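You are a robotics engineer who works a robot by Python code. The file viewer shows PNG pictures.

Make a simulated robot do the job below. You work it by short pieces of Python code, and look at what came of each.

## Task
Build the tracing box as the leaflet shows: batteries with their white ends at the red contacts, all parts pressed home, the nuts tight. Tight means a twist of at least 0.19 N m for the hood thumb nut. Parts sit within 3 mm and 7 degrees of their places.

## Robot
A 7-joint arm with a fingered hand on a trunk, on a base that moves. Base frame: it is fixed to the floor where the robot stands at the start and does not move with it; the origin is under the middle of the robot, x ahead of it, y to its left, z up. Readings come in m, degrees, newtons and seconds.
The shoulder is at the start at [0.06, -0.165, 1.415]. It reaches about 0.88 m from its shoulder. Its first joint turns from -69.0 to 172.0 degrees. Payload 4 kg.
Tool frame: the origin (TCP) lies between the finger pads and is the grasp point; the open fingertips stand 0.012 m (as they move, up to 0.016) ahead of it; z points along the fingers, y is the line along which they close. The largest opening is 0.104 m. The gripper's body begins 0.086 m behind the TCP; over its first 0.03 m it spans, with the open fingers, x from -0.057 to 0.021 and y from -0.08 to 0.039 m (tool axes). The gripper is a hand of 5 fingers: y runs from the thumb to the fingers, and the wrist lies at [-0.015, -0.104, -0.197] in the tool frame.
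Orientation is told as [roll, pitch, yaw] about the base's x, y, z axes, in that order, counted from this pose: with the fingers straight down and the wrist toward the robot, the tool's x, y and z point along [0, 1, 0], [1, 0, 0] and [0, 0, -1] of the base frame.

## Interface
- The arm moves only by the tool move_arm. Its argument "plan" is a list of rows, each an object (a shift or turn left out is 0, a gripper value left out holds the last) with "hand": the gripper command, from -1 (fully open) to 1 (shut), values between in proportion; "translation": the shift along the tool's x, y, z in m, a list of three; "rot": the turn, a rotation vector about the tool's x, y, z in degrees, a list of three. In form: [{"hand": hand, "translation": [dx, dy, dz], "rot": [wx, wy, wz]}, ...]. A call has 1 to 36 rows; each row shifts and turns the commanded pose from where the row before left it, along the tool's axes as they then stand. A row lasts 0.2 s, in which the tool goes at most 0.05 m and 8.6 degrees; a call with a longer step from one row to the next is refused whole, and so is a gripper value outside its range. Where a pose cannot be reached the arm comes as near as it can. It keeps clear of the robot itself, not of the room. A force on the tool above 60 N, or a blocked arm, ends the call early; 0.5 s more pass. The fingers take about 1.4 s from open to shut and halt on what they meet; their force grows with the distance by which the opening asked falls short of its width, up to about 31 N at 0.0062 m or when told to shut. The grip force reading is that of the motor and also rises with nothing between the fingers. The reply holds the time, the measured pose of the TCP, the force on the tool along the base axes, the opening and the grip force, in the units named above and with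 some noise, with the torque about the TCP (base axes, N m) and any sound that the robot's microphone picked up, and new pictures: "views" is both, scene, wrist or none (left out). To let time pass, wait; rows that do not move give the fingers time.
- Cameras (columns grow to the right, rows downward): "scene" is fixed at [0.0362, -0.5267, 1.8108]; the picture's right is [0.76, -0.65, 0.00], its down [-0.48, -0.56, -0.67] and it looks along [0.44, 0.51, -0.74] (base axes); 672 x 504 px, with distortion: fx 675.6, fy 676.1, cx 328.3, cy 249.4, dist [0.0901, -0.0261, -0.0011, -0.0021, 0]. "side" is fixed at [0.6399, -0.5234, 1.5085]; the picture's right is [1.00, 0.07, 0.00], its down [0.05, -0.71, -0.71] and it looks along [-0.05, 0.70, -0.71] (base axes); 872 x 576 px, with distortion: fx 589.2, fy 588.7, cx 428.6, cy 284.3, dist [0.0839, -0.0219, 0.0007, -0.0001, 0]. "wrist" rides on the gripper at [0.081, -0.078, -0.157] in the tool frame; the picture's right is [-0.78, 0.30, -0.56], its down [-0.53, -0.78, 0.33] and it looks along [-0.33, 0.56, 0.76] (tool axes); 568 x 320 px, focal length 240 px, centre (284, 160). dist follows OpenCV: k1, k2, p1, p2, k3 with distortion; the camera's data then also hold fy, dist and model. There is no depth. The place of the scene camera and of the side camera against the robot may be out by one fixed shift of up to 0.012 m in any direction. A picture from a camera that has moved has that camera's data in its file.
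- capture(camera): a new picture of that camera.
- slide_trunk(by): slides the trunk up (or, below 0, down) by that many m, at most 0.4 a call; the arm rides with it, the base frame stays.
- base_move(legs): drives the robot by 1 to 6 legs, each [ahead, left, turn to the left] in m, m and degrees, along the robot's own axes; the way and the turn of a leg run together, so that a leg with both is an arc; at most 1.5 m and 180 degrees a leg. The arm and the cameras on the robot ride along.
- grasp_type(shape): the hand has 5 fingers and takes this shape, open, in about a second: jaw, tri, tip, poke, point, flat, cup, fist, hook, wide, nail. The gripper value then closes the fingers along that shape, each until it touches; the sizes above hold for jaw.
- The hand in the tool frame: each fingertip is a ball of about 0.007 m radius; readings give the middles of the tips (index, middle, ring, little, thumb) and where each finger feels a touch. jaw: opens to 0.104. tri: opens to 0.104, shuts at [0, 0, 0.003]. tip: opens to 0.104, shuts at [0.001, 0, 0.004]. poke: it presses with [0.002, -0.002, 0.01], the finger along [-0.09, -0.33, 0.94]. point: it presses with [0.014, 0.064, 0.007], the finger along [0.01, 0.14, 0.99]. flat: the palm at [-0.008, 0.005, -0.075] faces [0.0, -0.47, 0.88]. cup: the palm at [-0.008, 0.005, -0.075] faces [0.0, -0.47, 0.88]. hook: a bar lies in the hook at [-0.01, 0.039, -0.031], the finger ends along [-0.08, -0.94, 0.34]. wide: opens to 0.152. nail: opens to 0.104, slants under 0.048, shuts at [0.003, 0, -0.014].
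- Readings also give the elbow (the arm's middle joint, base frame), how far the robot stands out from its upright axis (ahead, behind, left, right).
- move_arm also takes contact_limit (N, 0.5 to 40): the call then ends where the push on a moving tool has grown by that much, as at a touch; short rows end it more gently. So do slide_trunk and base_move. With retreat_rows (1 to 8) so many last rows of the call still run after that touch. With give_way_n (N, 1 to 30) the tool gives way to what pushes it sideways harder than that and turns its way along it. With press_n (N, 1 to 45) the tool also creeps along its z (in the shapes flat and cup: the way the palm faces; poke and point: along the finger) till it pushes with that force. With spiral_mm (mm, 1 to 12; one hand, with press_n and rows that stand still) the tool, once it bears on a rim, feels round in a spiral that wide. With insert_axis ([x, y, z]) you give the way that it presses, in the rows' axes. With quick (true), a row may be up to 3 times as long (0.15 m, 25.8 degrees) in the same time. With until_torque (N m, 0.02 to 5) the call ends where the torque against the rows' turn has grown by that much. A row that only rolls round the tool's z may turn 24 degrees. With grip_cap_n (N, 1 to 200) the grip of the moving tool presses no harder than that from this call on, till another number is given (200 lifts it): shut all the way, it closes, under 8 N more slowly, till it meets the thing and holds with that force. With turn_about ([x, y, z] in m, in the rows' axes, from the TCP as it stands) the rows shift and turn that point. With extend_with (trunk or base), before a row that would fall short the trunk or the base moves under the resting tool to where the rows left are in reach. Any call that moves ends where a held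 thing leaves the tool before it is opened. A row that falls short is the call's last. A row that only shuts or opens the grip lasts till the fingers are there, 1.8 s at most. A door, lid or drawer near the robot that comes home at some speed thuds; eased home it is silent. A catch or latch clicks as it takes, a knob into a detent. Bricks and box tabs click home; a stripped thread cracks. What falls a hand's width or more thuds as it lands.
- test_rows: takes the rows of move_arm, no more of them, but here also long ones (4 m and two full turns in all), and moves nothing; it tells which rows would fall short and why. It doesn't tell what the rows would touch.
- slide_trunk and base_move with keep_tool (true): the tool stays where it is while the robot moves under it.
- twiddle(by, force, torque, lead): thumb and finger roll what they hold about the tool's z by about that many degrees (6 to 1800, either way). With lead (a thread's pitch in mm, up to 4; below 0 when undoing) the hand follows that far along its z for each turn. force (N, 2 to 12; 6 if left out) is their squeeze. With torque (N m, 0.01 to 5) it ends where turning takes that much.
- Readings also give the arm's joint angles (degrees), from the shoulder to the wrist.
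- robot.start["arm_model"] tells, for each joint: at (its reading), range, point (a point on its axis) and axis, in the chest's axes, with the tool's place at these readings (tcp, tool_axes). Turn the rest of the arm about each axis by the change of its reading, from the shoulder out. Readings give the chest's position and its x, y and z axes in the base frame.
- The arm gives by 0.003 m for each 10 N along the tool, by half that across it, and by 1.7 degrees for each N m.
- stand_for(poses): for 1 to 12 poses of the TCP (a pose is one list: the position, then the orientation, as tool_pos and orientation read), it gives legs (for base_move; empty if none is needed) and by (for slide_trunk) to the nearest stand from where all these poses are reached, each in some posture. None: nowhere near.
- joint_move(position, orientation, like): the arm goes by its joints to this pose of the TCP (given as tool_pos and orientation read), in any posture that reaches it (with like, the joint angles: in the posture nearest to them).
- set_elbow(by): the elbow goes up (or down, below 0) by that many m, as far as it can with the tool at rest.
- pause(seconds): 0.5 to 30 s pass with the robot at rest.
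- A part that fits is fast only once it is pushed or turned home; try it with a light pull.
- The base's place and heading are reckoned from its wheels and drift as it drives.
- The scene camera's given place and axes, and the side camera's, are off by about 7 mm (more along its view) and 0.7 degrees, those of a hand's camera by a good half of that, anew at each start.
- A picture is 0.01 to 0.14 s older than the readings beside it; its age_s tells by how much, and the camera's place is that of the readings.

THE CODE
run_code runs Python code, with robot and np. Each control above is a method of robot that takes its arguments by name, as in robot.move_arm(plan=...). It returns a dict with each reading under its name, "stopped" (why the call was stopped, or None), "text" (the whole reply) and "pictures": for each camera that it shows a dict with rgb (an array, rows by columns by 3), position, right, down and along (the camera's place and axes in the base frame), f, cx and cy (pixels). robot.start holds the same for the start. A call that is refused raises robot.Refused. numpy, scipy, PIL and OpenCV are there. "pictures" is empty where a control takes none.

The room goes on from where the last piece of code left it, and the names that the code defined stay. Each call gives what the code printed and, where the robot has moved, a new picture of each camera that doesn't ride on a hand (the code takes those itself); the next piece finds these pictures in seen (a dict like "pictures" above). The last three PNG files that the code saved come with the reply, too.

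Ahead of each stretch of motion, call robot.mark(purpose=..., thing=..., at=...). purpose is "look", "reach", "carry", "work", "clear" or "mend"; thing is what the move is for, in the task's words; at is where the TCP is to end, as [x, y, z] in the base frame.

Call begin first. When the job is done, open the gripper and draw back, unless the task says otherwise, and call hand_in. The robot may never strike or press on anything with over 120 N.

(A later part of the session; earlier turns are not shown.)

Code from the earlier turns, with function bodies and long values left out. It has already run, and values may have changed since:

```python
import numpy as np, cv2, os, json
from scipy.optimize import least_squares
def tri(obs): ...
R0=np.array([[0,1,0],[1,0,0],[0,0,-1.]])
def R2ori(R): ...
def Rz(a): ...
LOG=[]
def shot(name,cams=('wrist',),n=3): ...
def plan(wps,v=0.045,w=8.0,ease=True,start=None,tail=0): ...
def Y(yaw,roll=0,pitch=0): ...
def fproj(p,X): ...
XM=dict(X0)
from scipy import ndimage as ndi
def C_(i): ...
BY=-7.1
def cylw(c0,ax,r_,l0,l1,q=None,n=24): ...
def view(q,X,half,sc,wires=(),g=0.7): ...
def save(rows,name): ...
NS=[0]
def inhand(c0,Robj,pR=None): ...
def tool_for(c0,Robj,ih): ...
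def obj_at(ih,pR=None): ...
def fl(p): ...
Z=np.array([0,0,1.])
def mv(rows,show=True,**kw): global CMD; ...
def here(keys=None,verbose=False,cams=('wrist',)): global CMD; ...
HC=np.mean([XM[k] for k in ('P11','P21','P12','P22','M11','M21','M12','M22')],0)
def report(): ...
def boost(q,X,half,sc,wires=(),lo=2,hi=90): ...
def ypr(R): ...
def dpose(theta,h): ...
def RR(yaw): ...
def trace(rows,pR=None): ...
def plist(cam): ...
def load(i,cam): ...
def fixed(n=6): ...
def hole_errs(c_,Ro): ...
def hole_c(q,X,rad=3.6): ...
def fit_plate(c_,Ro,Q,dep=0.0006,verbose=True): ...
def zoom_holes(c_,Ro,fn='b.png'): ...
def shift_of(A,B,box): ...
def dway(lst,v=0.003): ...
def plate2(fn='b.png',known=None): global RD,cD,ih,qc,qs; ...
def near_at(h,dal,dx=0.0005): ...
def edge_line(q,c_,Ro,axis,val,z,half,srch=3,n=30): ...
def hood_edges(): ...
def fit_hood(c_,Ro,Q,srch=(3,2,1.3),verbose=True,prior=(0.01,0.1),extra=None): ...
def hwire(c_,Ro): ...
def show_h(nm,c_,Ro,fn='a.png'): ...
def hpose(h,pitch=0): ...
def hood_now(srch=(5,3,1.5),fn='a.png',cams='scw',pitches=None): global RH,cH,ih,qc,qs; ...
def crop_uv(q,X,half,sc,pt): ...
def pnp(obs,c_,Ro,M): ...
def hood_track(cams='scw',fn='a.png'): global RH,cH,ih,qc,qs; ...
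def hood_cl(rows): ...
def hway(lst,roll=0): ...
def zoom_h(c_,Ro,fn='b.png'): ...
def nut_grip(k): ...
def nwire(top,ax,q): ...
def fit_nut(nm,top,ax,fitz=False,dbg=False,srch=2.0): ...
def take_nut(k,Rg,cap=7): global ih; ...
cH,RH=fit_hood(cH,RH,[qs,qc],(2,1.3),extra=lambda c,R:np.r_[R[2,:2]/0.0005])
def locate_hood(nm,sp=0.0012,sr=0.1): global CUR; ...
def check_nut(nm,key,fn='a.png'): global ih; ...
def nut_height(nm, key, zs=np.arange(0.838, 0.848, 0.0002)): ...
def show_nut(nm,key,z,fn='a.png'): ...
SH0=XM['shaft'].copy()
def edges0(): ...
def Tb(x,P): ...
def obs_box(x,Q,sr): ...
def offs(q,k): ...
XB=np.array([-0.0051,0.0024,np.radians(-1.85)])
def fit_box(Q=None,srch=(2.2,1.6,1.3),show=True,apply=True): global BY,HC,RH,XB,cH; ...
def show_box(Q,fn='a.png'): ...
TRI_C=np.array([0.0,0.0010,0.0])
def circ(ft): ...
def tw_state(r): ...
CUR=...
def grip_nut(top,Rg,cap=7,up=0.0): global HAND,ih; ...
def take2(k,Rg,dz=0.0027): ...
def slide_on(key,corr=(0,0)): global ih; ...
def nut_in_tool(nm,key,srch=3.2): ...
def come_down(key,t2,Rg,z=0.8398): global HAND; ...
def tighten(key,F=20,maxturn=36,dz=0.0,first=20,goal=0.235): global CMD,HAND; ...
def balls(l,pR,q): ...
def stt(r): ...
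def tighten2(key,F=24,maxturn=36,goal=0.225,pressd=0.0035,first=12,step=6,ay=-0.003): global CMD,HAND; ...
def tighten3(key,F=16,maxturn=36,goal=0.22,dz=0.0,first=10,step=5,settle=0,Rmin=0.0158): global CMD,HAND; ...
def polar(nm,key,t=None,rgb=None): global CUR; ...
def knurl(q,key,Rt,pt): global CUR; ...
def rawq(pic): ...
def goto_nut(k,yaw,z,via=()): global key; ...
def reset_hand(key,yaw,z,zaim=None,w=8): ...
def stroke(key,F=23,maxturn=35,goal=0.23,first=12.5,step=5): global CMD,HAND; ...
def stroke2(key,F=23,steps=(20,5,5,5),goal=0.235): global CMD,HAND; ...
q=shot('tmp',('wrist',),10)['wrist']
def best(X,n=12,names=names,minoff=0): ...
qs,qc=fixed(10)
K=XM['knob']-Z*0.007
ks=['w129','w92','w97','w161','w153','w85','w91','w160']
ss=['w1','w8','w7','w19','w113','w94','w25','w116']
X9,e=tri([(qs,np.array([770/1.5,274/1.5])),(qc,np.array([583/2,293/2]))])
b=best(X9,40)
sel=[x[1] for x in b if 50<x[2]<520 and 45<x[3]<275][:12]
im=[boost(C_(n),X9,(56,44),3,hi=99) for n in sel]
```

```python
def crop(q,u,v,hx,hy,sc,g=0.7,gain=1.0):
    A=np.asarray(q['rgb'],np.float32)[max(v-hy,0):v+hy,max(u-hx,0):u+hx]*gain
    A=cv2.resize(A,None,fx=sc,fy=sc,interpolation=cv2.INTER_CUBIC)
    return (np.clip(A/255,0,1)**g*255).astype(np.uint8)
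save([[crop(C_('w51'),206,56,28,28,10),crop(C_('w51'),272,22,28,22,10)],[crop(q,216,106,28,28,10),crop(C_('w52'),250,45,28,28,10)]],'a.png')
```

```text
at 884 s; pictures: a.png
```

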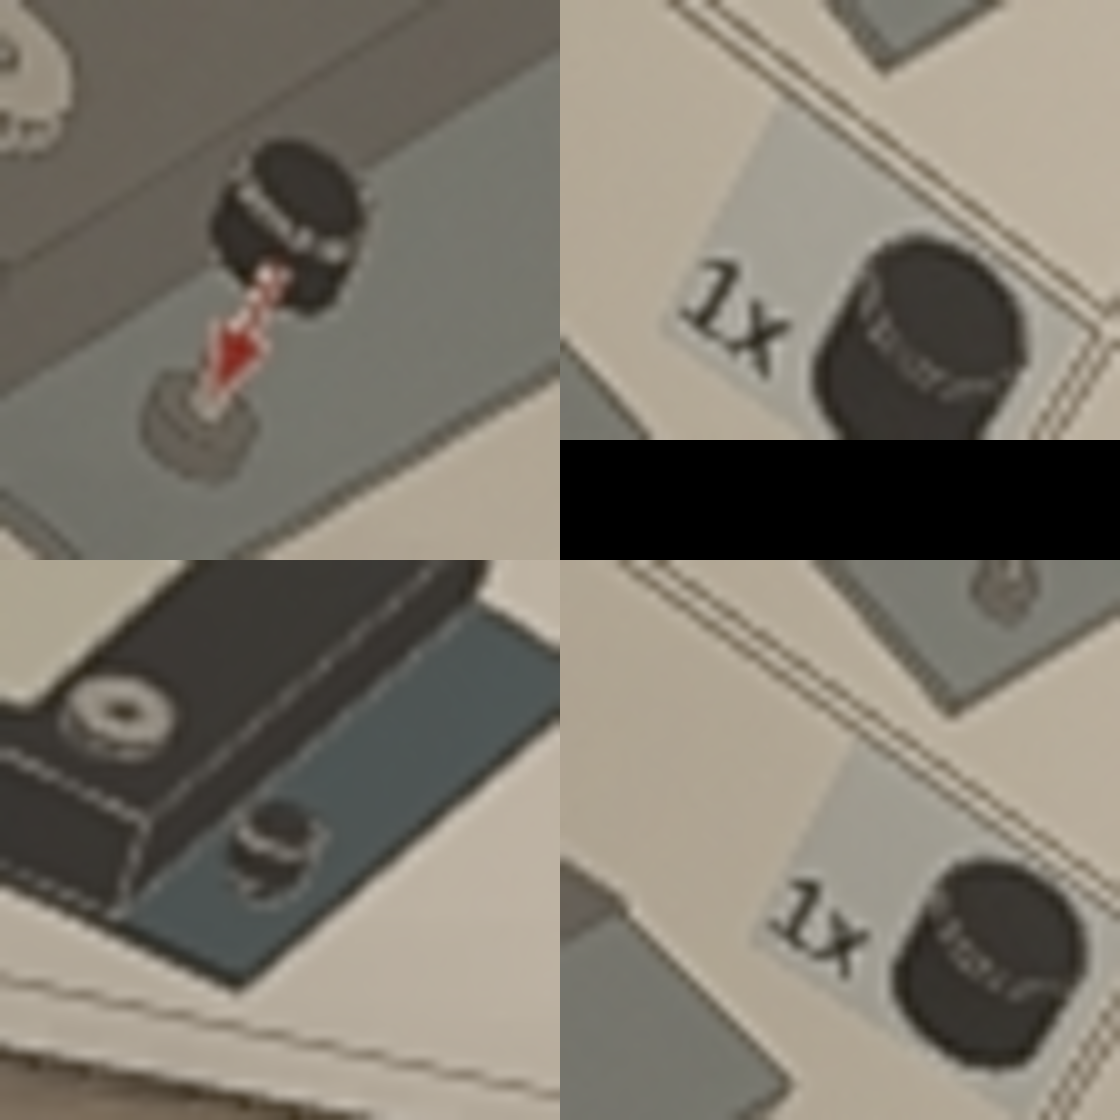

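```python
def sil_pts(q,c,ax,prof,n=72):
    """silhouette points (3D) of a body of revolution: prof=[(r,h),...]; returns pixel hull points with outward normals and their 3D parameters"""
    ax=np.array(ax,float)/np.linalg.norm(ax);e1=np.cross([0,1,0],ax);e1/=np.linalg.norm(e1);e2=np.cross(ax,e1)
    th=np.linspace(0,2*np.pi,n,endpoint=False);D=np.outer(np.cos(th),e1)+np.outer(np.sin(th),e2)
    P=np.vstack([c+ax*h+r*D for r,h in prof]);U=fproj(q,P)
    from scipy.spatial import ConvexHull
    return U[ConvexHull(U).vertices]
def hull_sd(H,U):
    a=H;b=np.roll(H,-1,0);t=b-a;t/=np.linalg.norm(t,axis=1)[:,None];nn=np.c_[t[:,1],-t[:,0]]
    return ((U[:,None,:]-a[None])*nn[None]).sum(2).max(1)
def hull_samples(H,step=1.5):
    a=H;b=np.roll(H,-1,0);Ls=np.linalg.norm(b-a,axis=1);cs=np.r_[0,np.cumsum(Ls)];s=np.arange(0,cs[-1],step);i=np.searchsorted(cs,s,side='right')-1
    t=(b-a)[i]/Ls[i,None];return a[i]+t*(s-cs[i])[:,None],np.c_[t[:,1],-t[:,0]]
def edge_obs(q,H,srch=3,minc=25,sign=1):
    A=np.asarray(q['rgb'],np.float32).mean(2);U,N=hull_samples(H);ss=np.arange(-srch-1.5,srch+1.51,0.1);o=[]
    for u,n_ in zip(U,N):
        pr=ndi.map_coordinates(A,(u+np.outer(ss,n_))[:,::-1].T,order=3,prefilter=False)
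        g=sign*np.gradient(ndi.gaussian_filter1d(pr,3));m=np.abs(ss)<=srch;j=np.where(m)[0][np.argmax(g[m])]
        if sign*(pr[min(j+14,len(ss)-1)]-pr[max(j-14,0)])>minc and abs(ss[j])<srch-0.05: o.append(u+ss[j]*n_)
    return np.array(o)
def kprof(r,h,ch=0.0008): return [(r,0),(r,h-0.003),(r-ch,h)]
KR,KH=0.0105,0.0154
res=[]
qq=[C_(n) for n in ['w129','w92','w97','w161','w153','w85','w91','w160']]
x=np.r_[KR,KH,np.tile(XM['knob'][:2],len(qq))]
for it in range(3):
    ob=[edge_obs(q_,sil_pts(q_,np.r_[x[2+2*i:4+2*i],0.7868],Z,kprof(x[0],x[1])),srch=3.5 if it==0 else 1.5) for i,q_ in enumerate(qq)]
    fn=lambda x:np.concatenate([hull_sd(sil_pts(q_,np.r_[x[2+2*i:4+2*i],0.7868],Z,kprof(x[0],x[1])),ob[i]) for i,q_ in enumerate(qq)])
    r_=least_squares(fn,x,x_scale=0.001,loss='cauchy',f_scale=0.3,diff_step=None);x=r_.x
print(np.round(x*1000,2),np.median(np.abs(r_.fun)))
KR,KH=x[:2];KXY=np.median(x[2:].reshape(-1,2),0)
for q_ in (qs,qc):
    y=KXY.copy()
    for it in range(2):
        o=edge_obs(q_,sil_pts(q_,np.r_[y,0.7868],Z,kprof(KR,KH)),srch=2)
        y=least_squares(lambda y:hull_sd(sil_pts(q_,np.r_[y,0.7868],Z,kprof(KR,KH)),o),y,x_scale=0.001,loss='cauchy',f_scale=0.3).x
    print(q_['cam'],np.round(y*1000,2))
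# pot
qq=[C_(n) for n in ['w1','w8','w7','w19','w25']]
x=np.r_[0.0085,0.006,np.tile(SH0[:2],len(qq))]
for it in range(3):
    ob=[]
    for i,q_ in enumerate(qq):
        o=edge_obs(q_,sil_pts(q_,np.r_[x[2+2*i:4+2*i],0.7883],Z,[(x[0],0),(x[0],x[1])]),srch=2.5 if it==0 else 1.2,minc=10)
        s_=fproj(q_,np.r_[x[2+2*i:4+2*i],0.803])[0];ob.append(o[np.linalg.norm(o-s_,axis=1)>8])
    fn=lambda x:np.concatenate([hull_sd(sil_pts(q_,np.r_[x[2+2*i:4+2*i],0.7883],Z,[(x[0],0),(x[0],x[1])]),ob[i]) for i,q_ in enumerate(qq)])
    r_=least_squares(fn,x,x_scale=0.001,loss='cauchy',f_scale=0.3);x=r_.x
print('pot',np.round(x*1000,2),SH0,np.median(np.abs(r_.fun)))
PR,PH=x[:2]
im=[boost(q_,SH0-Z*0.006,(18,18),8,[cylw(np.r_[x[2+2*i:4+2*i],0.7883],Z,PR,0,PH,q_),cylw(np.r_[x[2+2*i:4+2*i],0.7883],Z,0.003,PH,SH0[2]-0.7883,q_,12)],hi=97) for i,q_ in enumerate(qq)]
save([im],'a.png')
print('hood',cH,HC,np.round(RH,3))
```

```text
[ 10.98  16.24 616.32 -64.68 616.25 -65.04 616.26 -64.58 616.97 -65.88 616.14 -67.34 615.37 -66.22 616.24 -65.12 617.26 -66.89] 0.10335708595911287
side [615.5  -63.55]
scene [616.52 -63.67]
pot [  7.92   7.81 539.19 189.85 539.08 190.03 539.16 189.86 539.3  190.36 539.59 190.53] [0.5398 0.1904 0.8054] 0.10019721577108157
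hood [0.5971 0.3278 0.8276] [0.5527 0.3629 0.7883] [[ 0.987  0.163 -0.001]
 [-0.163  0.987 -0.004]
 [ 0.     0.004  1.   ]]
at 884 s; pictures: a.png
```

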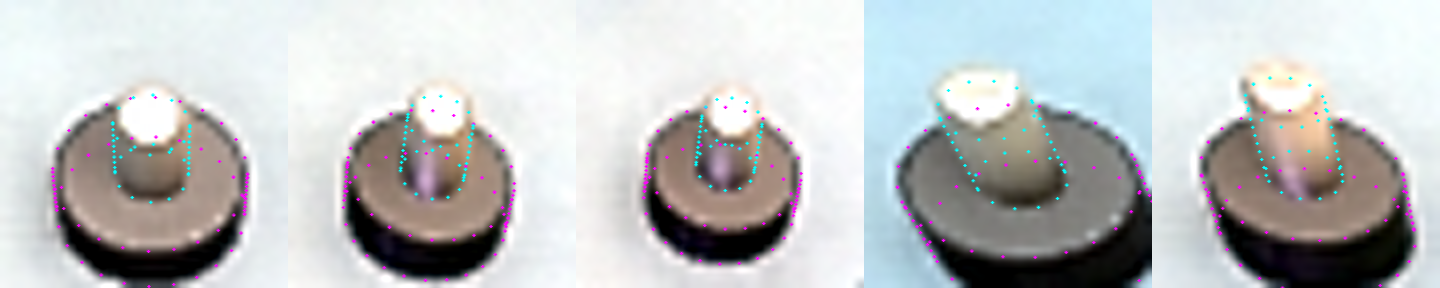

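```python
KR,KH=0.011,0.016
SH0=np.array([0.5392,0.1900,0.8078]);XM['shaft']=Tb(XB,SH0);print(XM['shaft'])
KXY=np.array([0.6162,-0.0648])
Rg=Y(-27);pg=np.r_[(np.r_[KXY,0]-Rg@TRI_C)[:2],0.8008];p,R=CUR;d_=(pg-p)[:2];d_=np.r_[d_/np.linalg.norm(d_),0]
rows=plan([(p+Z*0.015,R,None,0.009),(p+Z*0.021+d_*0.02,R,None,0.025),(p+Z*0.019+d_*0.08,Rg,None,0.045),(pg+Z*0.040-d_*0.025,Rg,None,0.045),(pg+Z*0.024-d_*0.003,Rg,None,0.022),(pg+Z*0.018,Rg,None,0.012)],start=CUR,tail=2)
print(len(rows),robot.test_rows(plan=rows)['text'])
robot.mark(purpose='reach',thing='knob',at=fl(pg))
mv(rows);nm,p,R=here()
def fit_knob(q,c,ax=Z,srch=3.5,mask=None,minc=25):
    c=np.array(c,float);e1=np.cross([0,1,0],ax);e1/=np.linalg.norm(e1);e2=np.cross(ax,e1)
    for it in range(3):
        o=edge_obs(q,sil_pts(q,c,ax,kprof(KR,KH)),srch=srch if it==0 else 1.5,minc=minc)
        if mask is not None: o=o[mask(o)]
        r_=least_squares(lambda y:hull_sd(sil_pts(q,c+e1*y[0]+e2*y[1],ax,kprof(KR,KH)),o),[0,0],x_scale=0.001,loss='cauchy',f_scale=0.3);c=c+e1*r_.x[0]+e2*r_.x[1]
    print('  knob fit',np.round(c*1000,2),'pts',int((np.abs(r_.fun)<0.4).sum()),len(o));return c
kc=fit_knob(C_(nm),np.r_[KXY,0.7868]);print('in tool',np.round(R.T@(kc-p)*1000,1))
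save([[view(C_(nm),kc+Z*0.008,(70,60),7,[cylw(kc,Z,KR,0,KH,C_(nm))])]],'a.png')
```

```text
[0.5232 0.1922 0.8078]
13 every row is in reach
fingertips at the last pose, as now bent (base frame): [[0.641, -0.068, 0.815], [0.632, -0.084, 0.815], [0.596, -0.083, 0.875], [0.589, -0.093, 0.882], [0.589, -0.052, 0.816]]
time_s=886.8 | tool_p=[0.6139, -0.0658, 0.8178] | orient=[-0.1, 0.0, -27.2] | wrist_=[0.3, 1.3, -0.1] | torque=[0.02, 0.0, -0.02] | openin=0.0382 | grippe=0.1 | stoppe=None
   > mean force: [0.08, -0.07, -0.26]
   > joints allow a turn about the tool's z of: [90.0, -60.0]
no marks
  w218 [0] at [615.6 -64.9 817.7] [ -0.07   0.02 -27.21] corr [0. 0. 0.]
    act-cmd [ 0.3 -0.6 -1.1] [-0.05  0.04 -0.21]
  knob fit [616.5  -67.85 786.8 ] pts 44 48
in tool [-2.2  2.1 30.9]
at 887 s; pictures: scene, side, a.png
```

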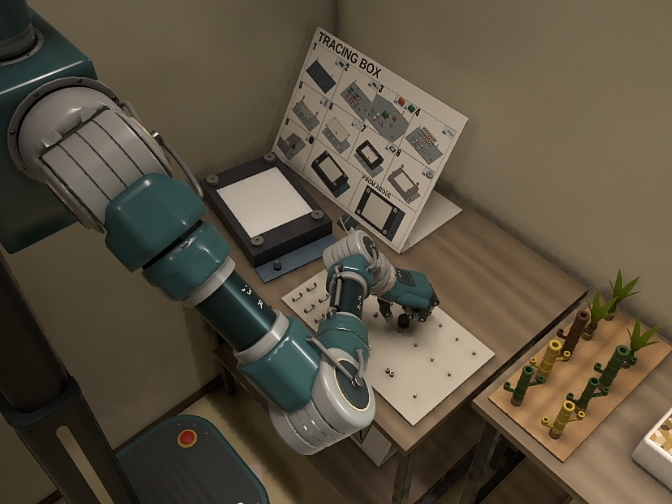

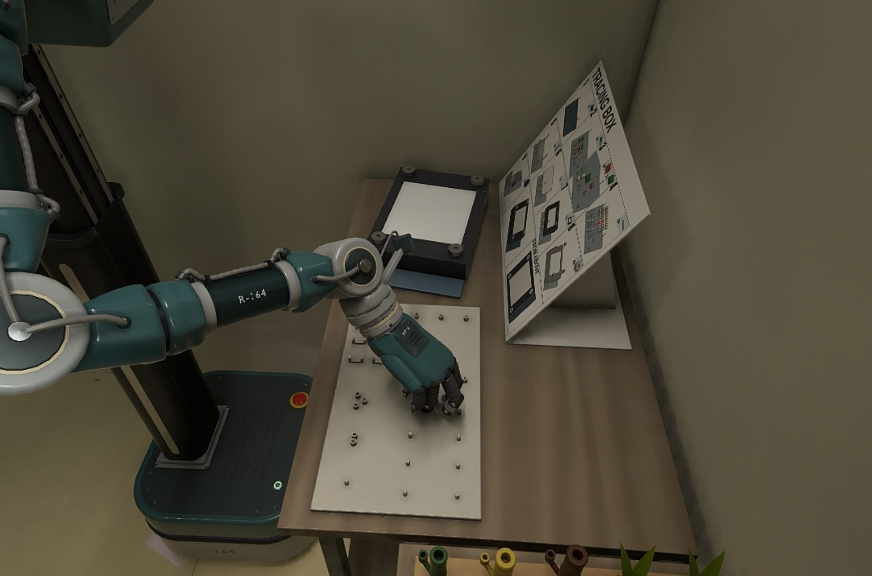

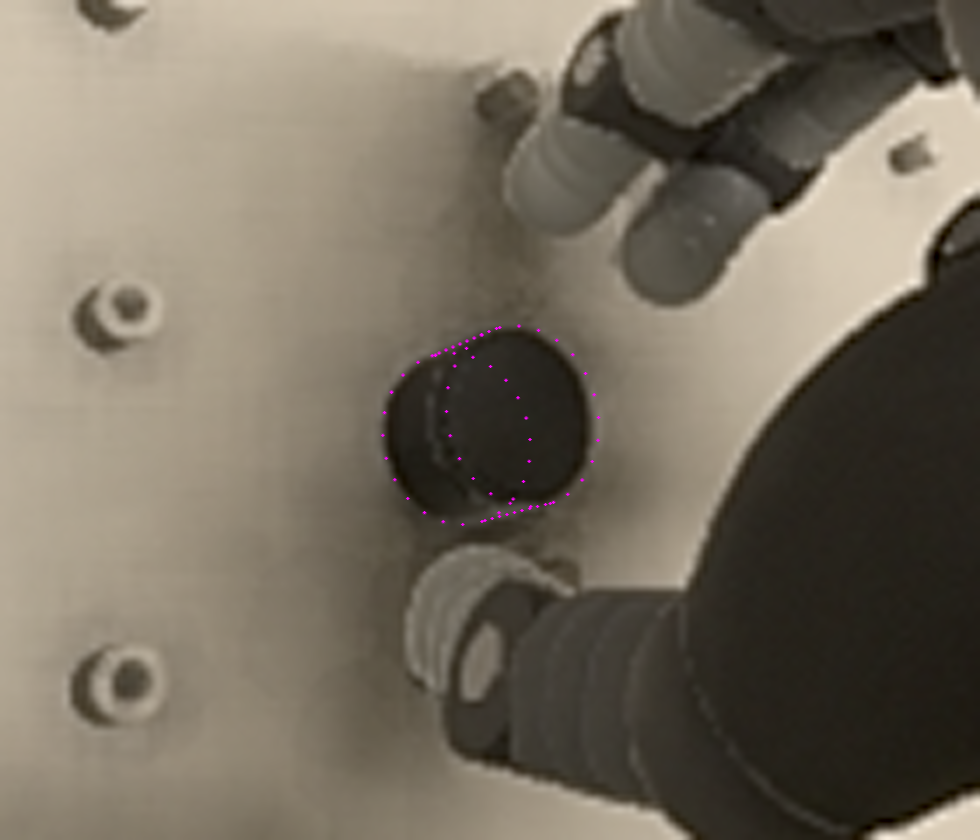

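```python
pg=np.r_[(np.r_[0.6164,-0.0673,0]-Rg@TRI_C)[:2],0.8012]
r=mv(plan([(pg+Z*0.009,Rg,None,0.005),(pg,Rg,None,0.004)],start=CUR,ease=False,tail=1),contact_limit=3)
nm,p,R=here();kc=fit_knob(C_(nm),kc,srch=2.5);d=R.T@(kc-p);print('in tool',np.round(d*1000,1))
im=[view(C_(nm),kc+Z*0.008,(50,50),7,[cylw(kc,Z,KR,0,KH,C_(nm))])]
if not r['stopped'] and abs(d[0])<0.0025 and abs(d[1]-0.001)<0.004 and p[2]<0.8028:
    r=mv([{'hand':1.0}],grip_cap_n=7);HAND=1.0;tw_state(r)
    nm,p,R=here();im.append(view(C_(nm),kc+Z*0.008,(50,50),7,[cylw(kc,Z,KR,0,KH,C_(nm))]))
save([im],'a.png')
```

```text
time_s=888.0 | tool_p=[0.614, -0.0673, 0.8013] | orient=[-0.1, 0.0, -27.2] | wrist_=[0.9, 0.2, 0.1] | torque=[0.04, -0.03, -0.01] | openin=0.0382 | grippe=0.1 | stoppe=None
   > joints allow a turn about the tool's z of: [170.0, -60.0]
no marks
  w219 [0] at [614.2 -66.3 802.2] [ -0.09  -0.02 -27.22] corr [0. 0. 0.]
    act-cmd [-1.  -0.1 -0.1] [-0.14  0.07 -0.43]
  knob fit [616.28 -67.47 786.8 ] pts 39 43
in tool [-0.   2.4 15.4]
time_s=889.5 | tool_p=[0.6141, -0.0676, 0.8018] | orient=[-0.1, 0.0, -27.2] | wrist_=[0.1, -0.5, 1.4] | torque=[-0.01, -0.01, -0.01] | openin=0.0134 | grippe=5.0 | stoppe=None
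   > mean force: [0.03, -0.04, 0.1]
   > touch: [[0.0061, 0.0065, 0.0035], [-0.0047, 0.0069, 0.004], -, -, [0.0011, -0.0135, 0.0029]]
   > joints allow a turn about the tool's z of: [170.0, -60.0]
   yaw -27.2 T -0.011 F [-0.4  0.3 -1.4] grip 5.0 c [-1.5 -2.2 16.4] idx [ 8.4 10.8  4.1] mid [-9.5 12.1  3.4] th [ -0.4 -19.    3. ] touch [0, 1, 4]  
no marks
  w220 [0] at [614.2 -66.6 802.7] [ -0.1   -0.03 -27.22] corr [0. 0. 0.]
    act-cmd [-1.  -0.4  0.4] [-0.15  0.06 -0.43]
at 890 s; pictures: scene, side, a.png
```

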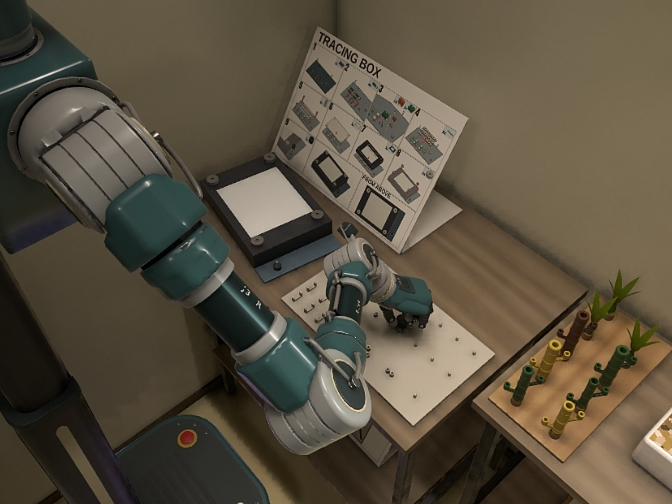

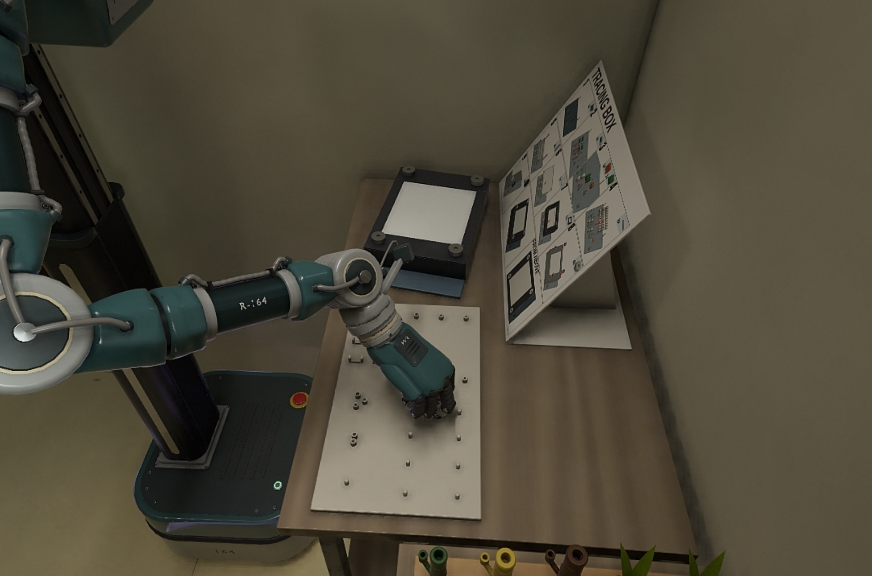

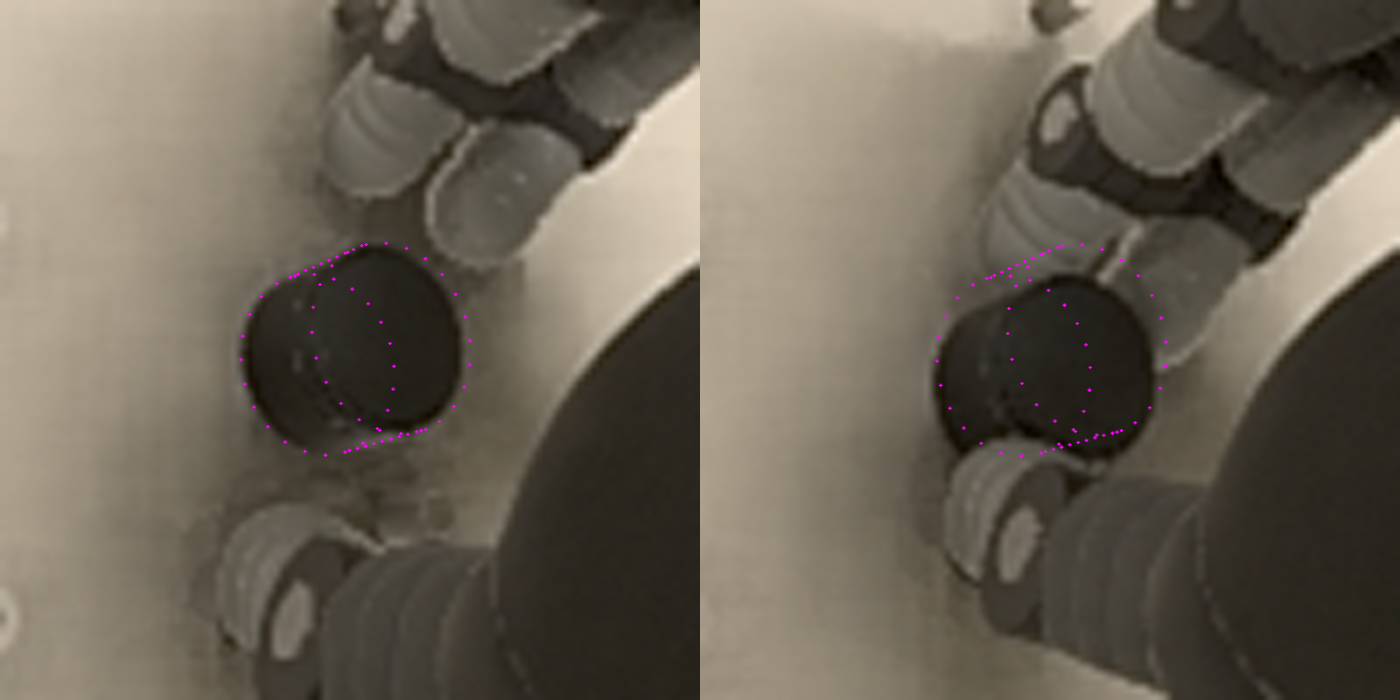

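```python
q0=C_(nm)
def notthumb(q,R,p):
    th=fproj(q,p+R@np.array([0,-0.019,0.001]))[0];th2=fproj(q,p+R@np.array([0,-0.022,-0.008]))[0]
    return lambda o:(np.linalg.norm(o-th,axis=1)>13)&(np.linalg.norm(o-th2,axis=1)>14)
kc=fit_knob(q0,p+R@np.array([0,-0.002,0.0155]),srch=3,mask=notthumb(q0,R,p),minc=15);kc[2]=0.7868
kc=fit_knob(q0,kc,srch=1.5,mask=notthumb(q0,R,p),minc=15)
ih=inhand(kc,R@R0.T@np.eye(3) if False else Rz(R2ori(R)[2]));print(np.round(ih[0]*1000,2))
im=[view(q0,kc+Z*0.008,(40,40),8,[cylw(kc,Z,KR,0,KH,q0)])]
Q=fit_box(show=False);print(XM['shaft'],BY)
seat=XM['shaft'].copy();Rseat=Rz(BY-8)
pt,Rt=tool_for(seat,Rseat,ih);d_=(pt-p)[:2];d_=np.r_[d_/np.linalg.norm(d_),0]
rows=plan([(p+Z*0.014,R,1.0,0.008),(p+Z*0.030+d_*0.02,R,None,0.025),(pt+Z*0.022-d_*0.025,Rt,None,0.045),(pt+Z*0.018,Rt,None,0.016)],start=CUR,tail=2)
print(len(rows),robot.test_rows(plan=rows)['text'])
robot.mark(purpose='carry',thing='knob',at=fl(pt-Z*0.011))
r=mv(rows,grip_cap_n=12);tw_state(r);nm,e=report();p,R=CUR
q1=C_(nm);c1,Ro=obj_at(ih)
potw=lambda q,s:np.vstack([cylw(np.r_[s[:2],0.7883],Z,0.008,0,0.0078,q),cylw(np.r_[s[:2],0.7883],Z,0.003,0.0078,s[2]-0.7883,q,12)])
im.append(boost(q1,c1-Z*0.008,(40,40),8,[cylw(c1,Ro[:,2],KR,0,KH,q1),potw(q1,seat)],hi=97))
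qs,qc=fixed(10)
save([im,[boost(q_,c1-Z*0.010,(20,24),11,[cylw(c1,Ro[:,2],KR,0,KH,q_),potw(q_,seat)],hi=97) for q_ in (qs,qc)]],'a.png')
```

```text
knob fit [612.87 -66.36 787.21] pts 39 47
  knob fit [612.95 -66.63 786.8 ] pts 40 47
[-0.57 -1.15 15.91]
  box [-9.37 -1.15] -2.8 change [ 0.22 -0.02] -0.11
[0.5231 0.1923 0.8078] -9.89687785816817
13 every row is in reach
fingertips at the last pose, as now bent (base frame): [[0.535, 0.198, 0.837], [0.531, 0.18, 0.837], [0.508, 0.171, 0.898], [0.504, 0.161, 0.905], [0.504, 0.198, 0.838]]
time_s=892.3 | tool_p=[0.5225, 0.1936, 0.8424] | orient=[0.1, 0.0, -17.6] | wrist_=[-0.3, 0.4, -0.5] | torque=[0.02, 0.0, -0.02] | openin=0.0114 | grippe=12.6 | stoppe=None
   > mean force: [0.05, 0.63, -0.53]
   > touch: [[0.0073, 0.0067, 0.0041], [-0.0056, 0.0068, 0.0046], -, -, [0.0006, -0.0118, 0.0024]]
   > joints allow a turn about the tool's z of: [60.0, -110.0]
   yaw -17.6 T -0.020 F [ 0.3 -0.4  0.5] grip 12.6 c [ 0.2 -0.7 15.6] idx [ 9.6 11.7  3.9] mid [-9.  11.9  3.6] th [ -0.1 -16.7   3.4] touch [0, 1, 4]  
no marks
  w221 [0] at [522.8 193.5 841.9] [  0.16  -0.04 -17.64] corr [0. 0. 0.]
    act-cmd [-0.5  1.4  0. ] [ 0.09 -0.03 -0.17]
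  err [-1.69  0.75 18.23] [ 0.24 -0.08  0.26]
at 892 s; pictures: scene, side, a.png
```

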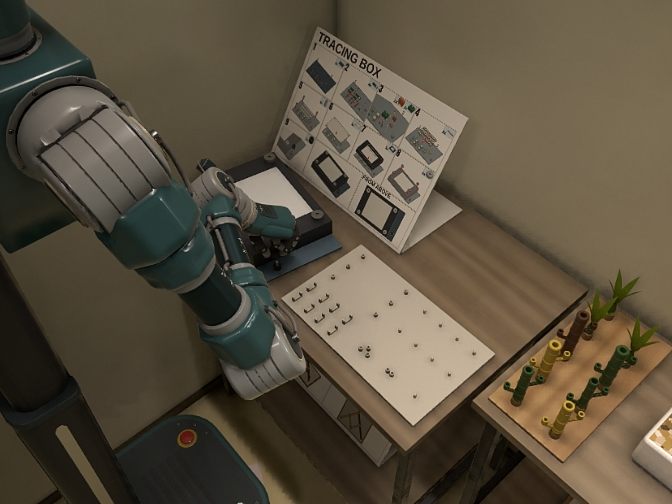

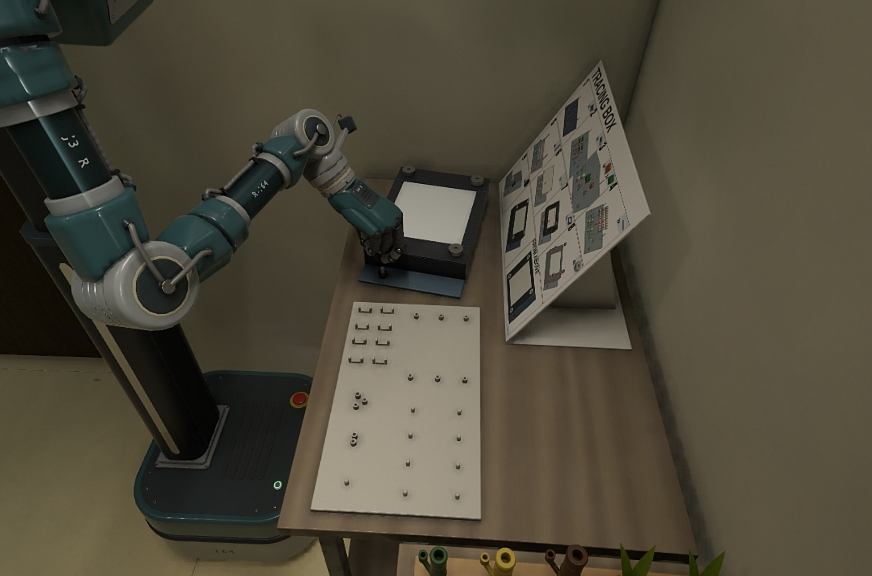

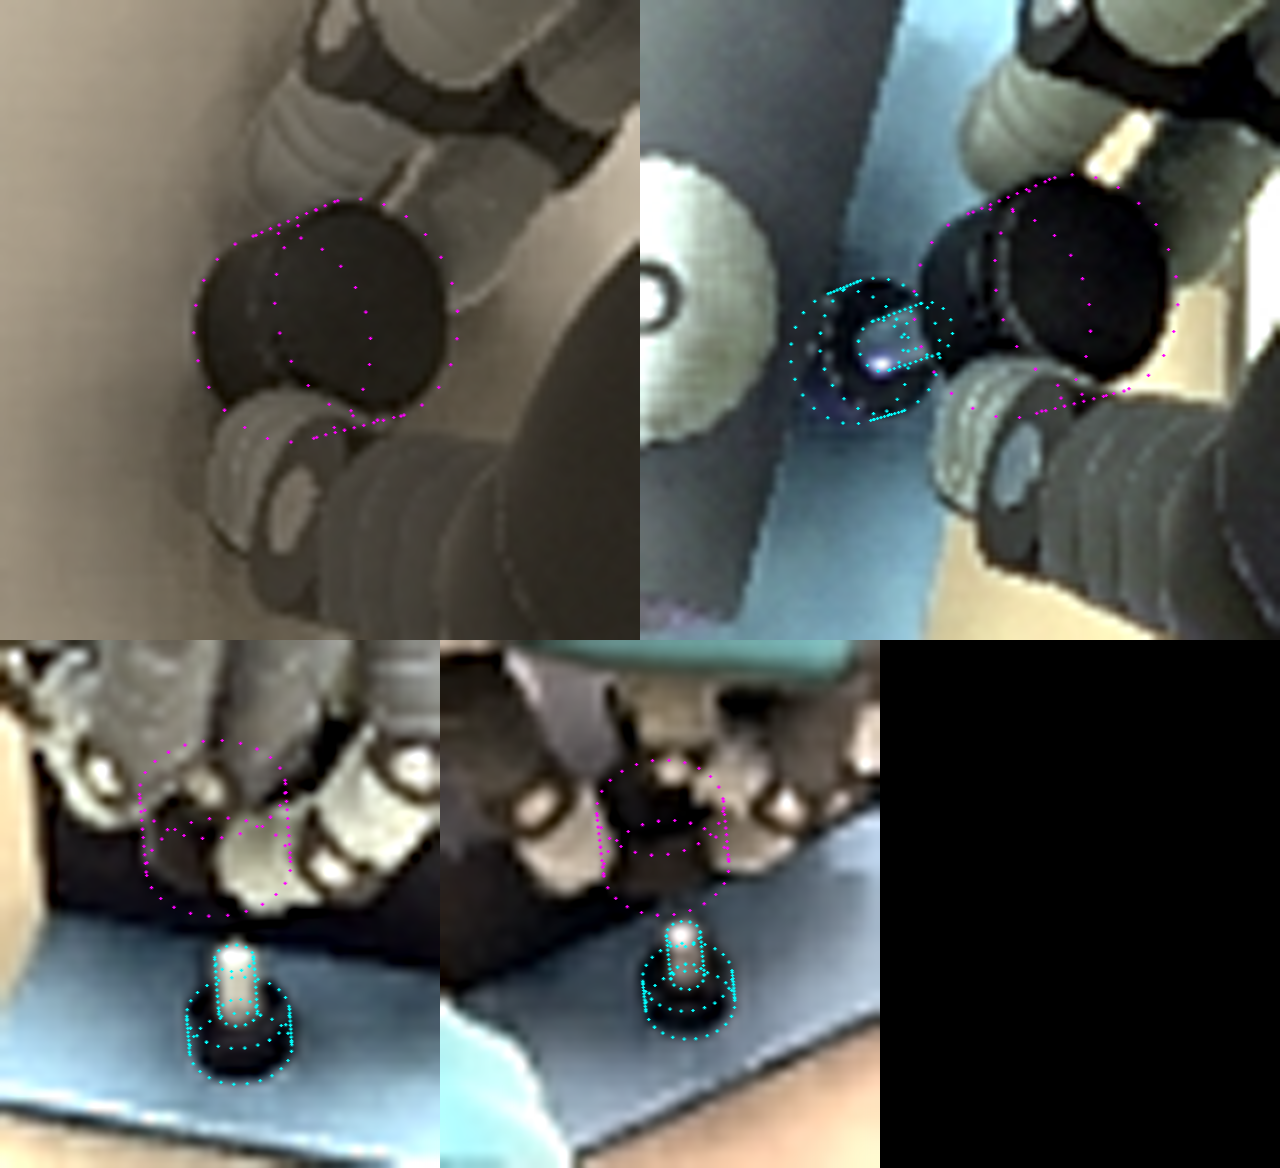

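```python
qs,qc=fixed(24);q1=C_(nm);q1['rgb']=shot('tmp',('wrist',),12)['wrist']['rgb']
W=lambda q_:[cylw(c1,Ro[:,2],KR,0,KH,q_),potw(q_,seat)]
save([[boost(q1,c1-Z*0.004,(30,24),11,W(q1),hi=55),boost(q1,c1-Z*0.004,(30,24),11,hi=55)],
      [boost(qs,c1-Z*0.006,(12,18),14,W(qs),hi=45),boost(qs,c1-Z*0.006,(12,18),14,hi=45),boost(qc,c1-Z*0.006,(12,18),14,W(qc),hi=45),boost(qc,c1-Z*0.006,(12,18),14,hi=45)]],'a.png')
```

```text
at 892 s; pictures: a.png
```

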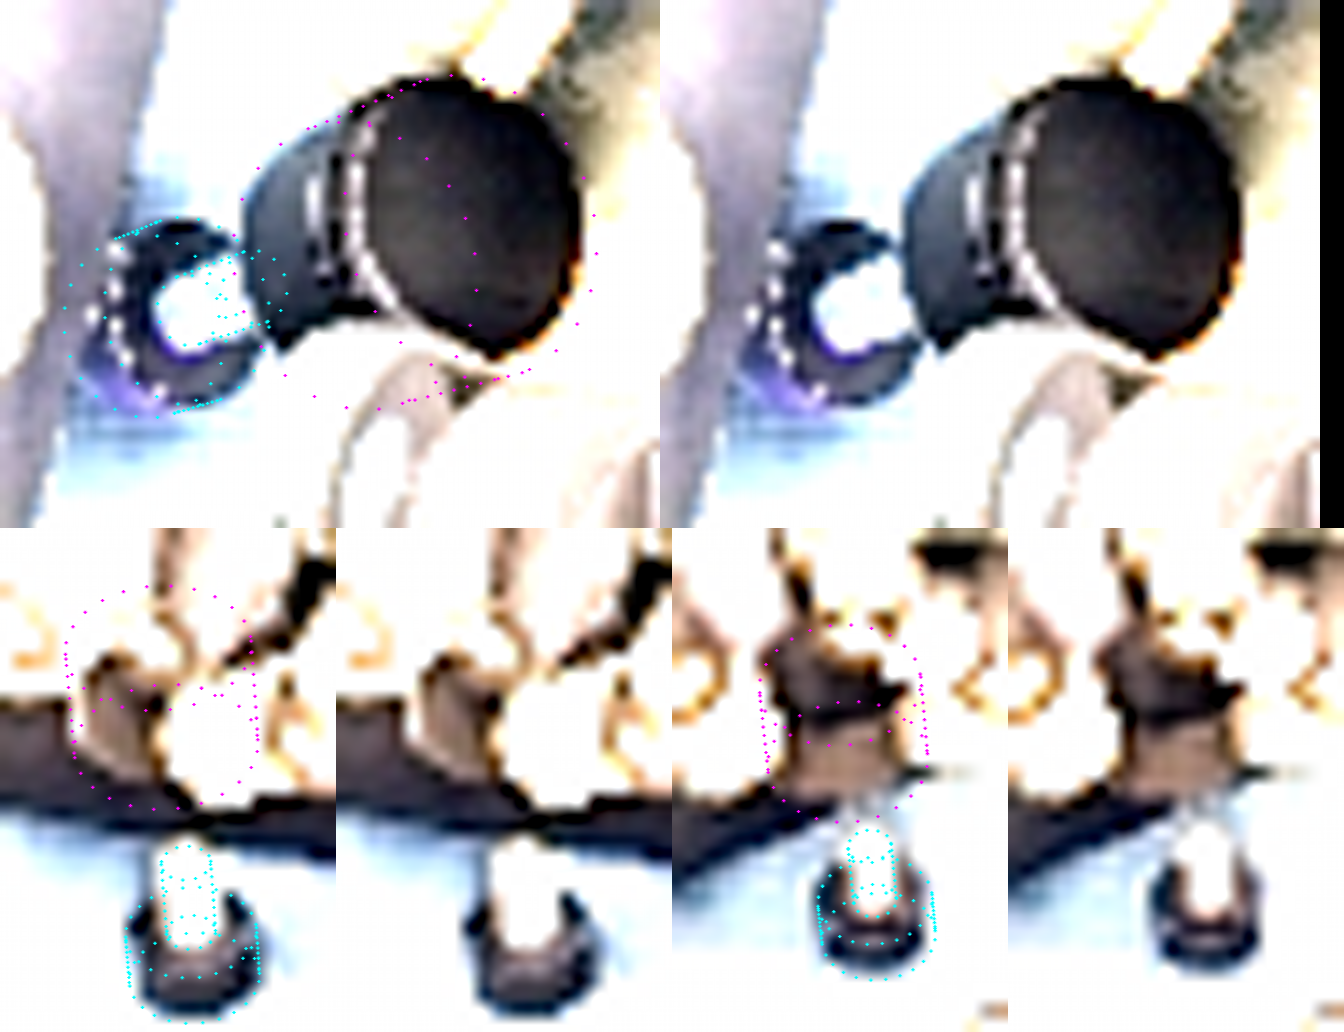

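```python
qq=[C_(n) for n in ['w129','w92','w97','w161','w153','w85','w91','w160','w218','w219']]
prof=lambda x:[(x[0],0),(x[0],x[1]),(x[2],x[3])]
x=np.r_[0.011,0.013,0.010,0.016,np.tile([0.6163,-0.0655],len(qq))];x[-4:]=[0.6165,-0.0678,0.6163,-0.0675]
for it in range(3):
    ob=[edge_obs(q_,sil_pts(q_,np.r_[x[4+2*i:6+2*i],0.7868],Z,prof(x)),srch=3 if it==0 else 1.5) for i,q_ in enumerate(qq)]
    fn=lambda x:np.concatenate([hull_sd(sil_pts(q_,np.r_[x[4+2*i:6+2*i],0.7868],Z,prof(x)),ob[i]) for i,q_ in enumerate(qq)])
    r_=least_squares(fn,x,x_scale=0.001,loss='cauchy',f_scale=0.3);x=r_.x
print(np.round(x*1000,2),np.median(np.abs(r_.fun)))
KP=prof(x[:4].copy());kprof=lambda r=None,h=None:KP
p,R=CUR
def fit_knob_hand(q,p,R,zin,d0=(0,-0.001),minc=8,tilt=False):
    m=notthumb(q,R,p);y=np.r_[d0,0,0]
    f=lambda y:(p+R@np.array([y[0],y[1],zin]),R@np.array([y[2],y[3],-1.]))
    for it in range(3):
        o=edge_obs(q,sil_pts(q,*f(y),KP),srch=2.2 if it==0 else 1.2,minc=minc);o=o[m(o)]
        r_=least_squares(lambda y:np.r_[hull_sd(sil_pts(q,*f(y),KP),o),y[2:]*(5 if tilt else 500)],y,x_scale=[0.001,0.001,0.05,0.05],loss='cauchy',f_scale=0.3);y=r_.x
    print('  zin',zin,np.round(y[:2]*1000,2),np.round(np.degrees(y[2:]),1),'pts',int((np.abs(r_.fun)<0.4).sum()),len(o),round(r_.cost,3));return y,o
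for zin in (0.0159,0.0145,0.013):
    y,o=fit_knob_hand(q1,p,R,zin)
y,o=fit_knob_hand(q1,p,R,0.0145,tilt=True)
for l in LOG[-2:]: print(l['touch'],l['fingertips'])
c2=p+R@np.array([y[0],y[1],0.0145]);ax2=R@np.array([y[2],y[3],-1.])
kw_=lambda q,c,ax:np.vstack([cylw(c,ax,KP[0][0],0,KP[1][1],q),cylw(c,ax,KP[2][0],KP[2][1],KP[2][1])])
W=lambda q_:[kw_(q_,c2,ax2),potw(q_,seat)]
save([[boost(q1,c1-Z*0.004,(30,24),11,W(q1),hi=85),boost(q1,c1-Z*0.004,(30,24),11,hi=85)],
      [boost(qs,c1-Z*0.006,(12,18),14,W(qs),hi=65),boost(qs,c1-Z*0.006,(12,18),14,hi=65),boost(qc,c1-Z*0.006,(12,18),14,W(qc),hi=65),boost(qc,c1-Z*0.006,(12,18),14,hi=65)]],'a.png')
```

```text
[ 10.95  -1.13  10.95  13.83 616.73 -64.62 616.31 -65.08 616.42 -64.51 617.54 -66.11 616.27 -67.93 615.52 -66.54 616.24 -65.15 617.74 -67.09 616.78 -68.43
 616.59 -68.11] 0.09265337089822967
  zin 0.0159 [-1.08  0.03] [0. 0.] pts 39 42 0.859
  zin 0.0145 [-0.46 -0.75] [0. 0.] pts 36 44 1.345
  zin 0.013 [ 0.1  -1.47] [0. 0.] pts 29 43 1.805
  zin 0.0145 [-1.   -0.27] [ 6.3 -3.8] pts 42 42 0.486
[[0.0061, 0.0065, 0.0035], [-0.0047, 0.0069, 0.004], None, None, [0.0011, -0.0135, 0.0029]] [[0.0084, 0.0108, 0.0041], [-0.0095, 0.0121, 0.0034], [-0.0253, -0.0068, -0.057], [-0.036, -0.0076, -0.0622], [-0.0004, -0.019, 0.003]]
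[[0.0073, 0.0067, 0.0041], [-0.0056, 0.0068, 0.0046], None, None, [0.0006, -0.0118, 0.0024]] [[0.0096, 0.0117, 0.0039], [-0.009, 0.0119, 0.0036], [-0.0254, -0.0037, -0.0645], [-0.037, -0.0057, -0.0697], [-0.0001, -0.0167, 0.0034]]
at 892 s; pictures: a.png
```

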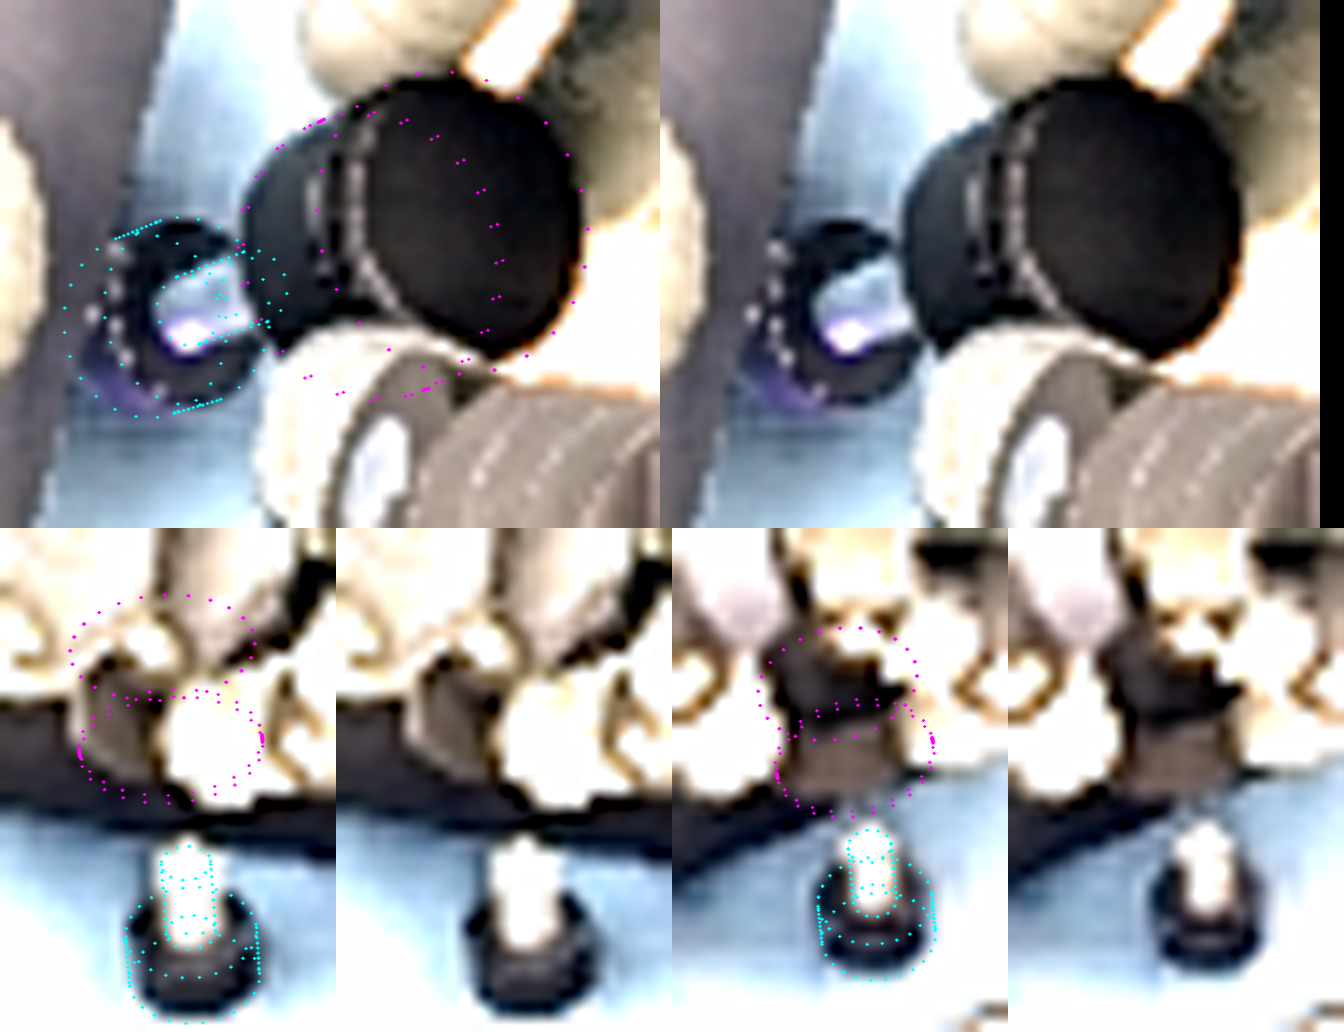

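```python
qa=C_('w220');qb=q1
u0,v0=np.round(fproj(qb,c1+Z*0.008)[0]).astype(int)
def cr(q,hi):
    A=np.asarray(q['rgb'],np.float32).mean(2)[v0-20:v0+20,u0-22:u0+22]
    A=cv2.resize(A,None,fx=16,fy=16,interpolation=cv2.INTER_CUBIC);a,b=np.percentile(A,2),np.percentile(A,hi)
    A=(np.clip((A-a)/(b-a),0,1)**0.7*255).astype(np.uint8);A=np.dstack([A]*3).copy()
    for x_ in range(0,A.shape[1],64):
        for y_ in range(0,A.shape[0],64): cv2.circle(A,(x_,y_),2,(255,0,255),-1)
    return A
save([[cr(qa,60),cr(qb,65)]],'a.png')
```

```text
at 892 s; pictures: a.png
```

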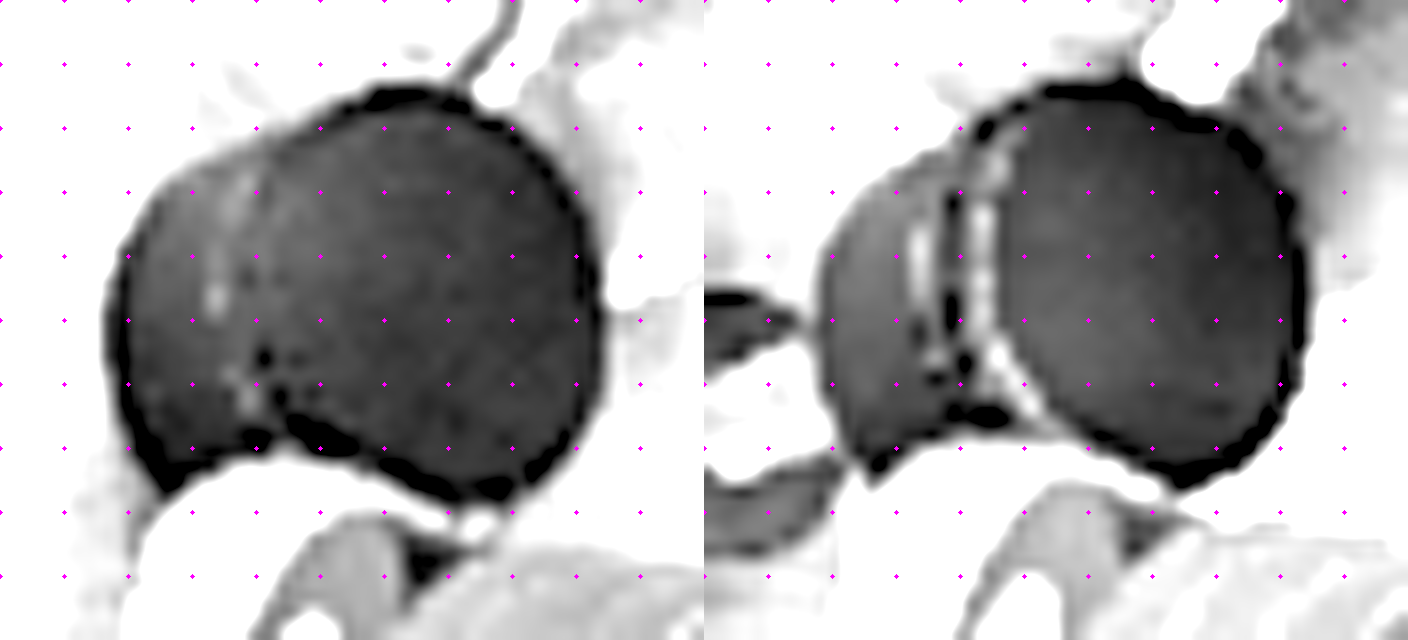

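```python
KP=[(0.011,0),(0.011,0.011),(0.0106,0.0152)]
ih=(np.array([0.0002,-0.0012,0.0142]),ih[1])
pt,Rt=tool_for(seat,Rseat,ih)
r=mv(plan([(pt+Z*0.011,Rt,None,0.004),(pt+Z*0.003,Rt,None,0.004)],start=CUR,ease=False,tail=1),contact_limit=3);tw_state(r)
nm,e=report();p,R=CUR
def show_knob(nm,hi=80):
    global qs,qc,q1,c1,Ro
    c1,Ro=obj_at(ih);qs,qc=fixed(24);q1=C_(nm);q1['rgb']=shot('tmp',('wrist',),10)['wrist']['rgb']
    W=lambda q_:[kw_(q_,c1,Ro[:,2]),potw(q_,seat)]
    save([[boost(q1,c1+Z*0.002,(30,24),11,W(q1),hi=85),boost(q1,c1+Z*0.002,(30,24),11,hi=85)],
      [boost(qs,c1-Z*0.002,(12,18),14,W(qs),hi=hi),boost(qs,c1-Z*0.002,(12,18),14,hi=hi),boost(qc,c1-Z*0.002,(12,18),14,W(qc),hi=hi),boost(qc,c1-Z*0.002,(12,18),14,hi=hi)]],'a.png')
show_knob(nm)
```

```text
time_s=893.8 | tool_p=[0.5237, 0.1912, 0.8241] | orient=[-0.3, 0.2, -18.0] | wrist_=[-0.7, 0.2, 0.2] | torque=[0.04, 0.0, -0.02] | openin=0.0104 | grippe=11.7 | stoppe=None
   > touch: [[0.0069, 0.0072, 0.0054], [-0.0062, 0.0075, 0.0047], -, -, [-0.0005, -0.012, 0.0027]]
   > joints allow a turn about the tool's z of: [70.0, -100.0]
   yaw -18.0 T -0.019 F [-0.  -0.7 -0.2] grip 11.7 c [-0.6 -0.9 15.4] idx [ 9.  11.1  5.2] mid [-9.  11.9  3.6] th [ -0.1 -16.7   3.4] touch [0, 1, 4]  
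no marks
  w222 [0] at [524.1 191.5 824.4] [ -0.27   0.11 -18.01] corr [0. 0. 0.]
    act-cmd [-0.6  1.1 -0.6] [-0.03  0.16 -0.29]
  err [-0.09 -0.34  2.41] [-0.12  0.19 -0.11]
at 894 s; pictures: scene, side, a.png
```

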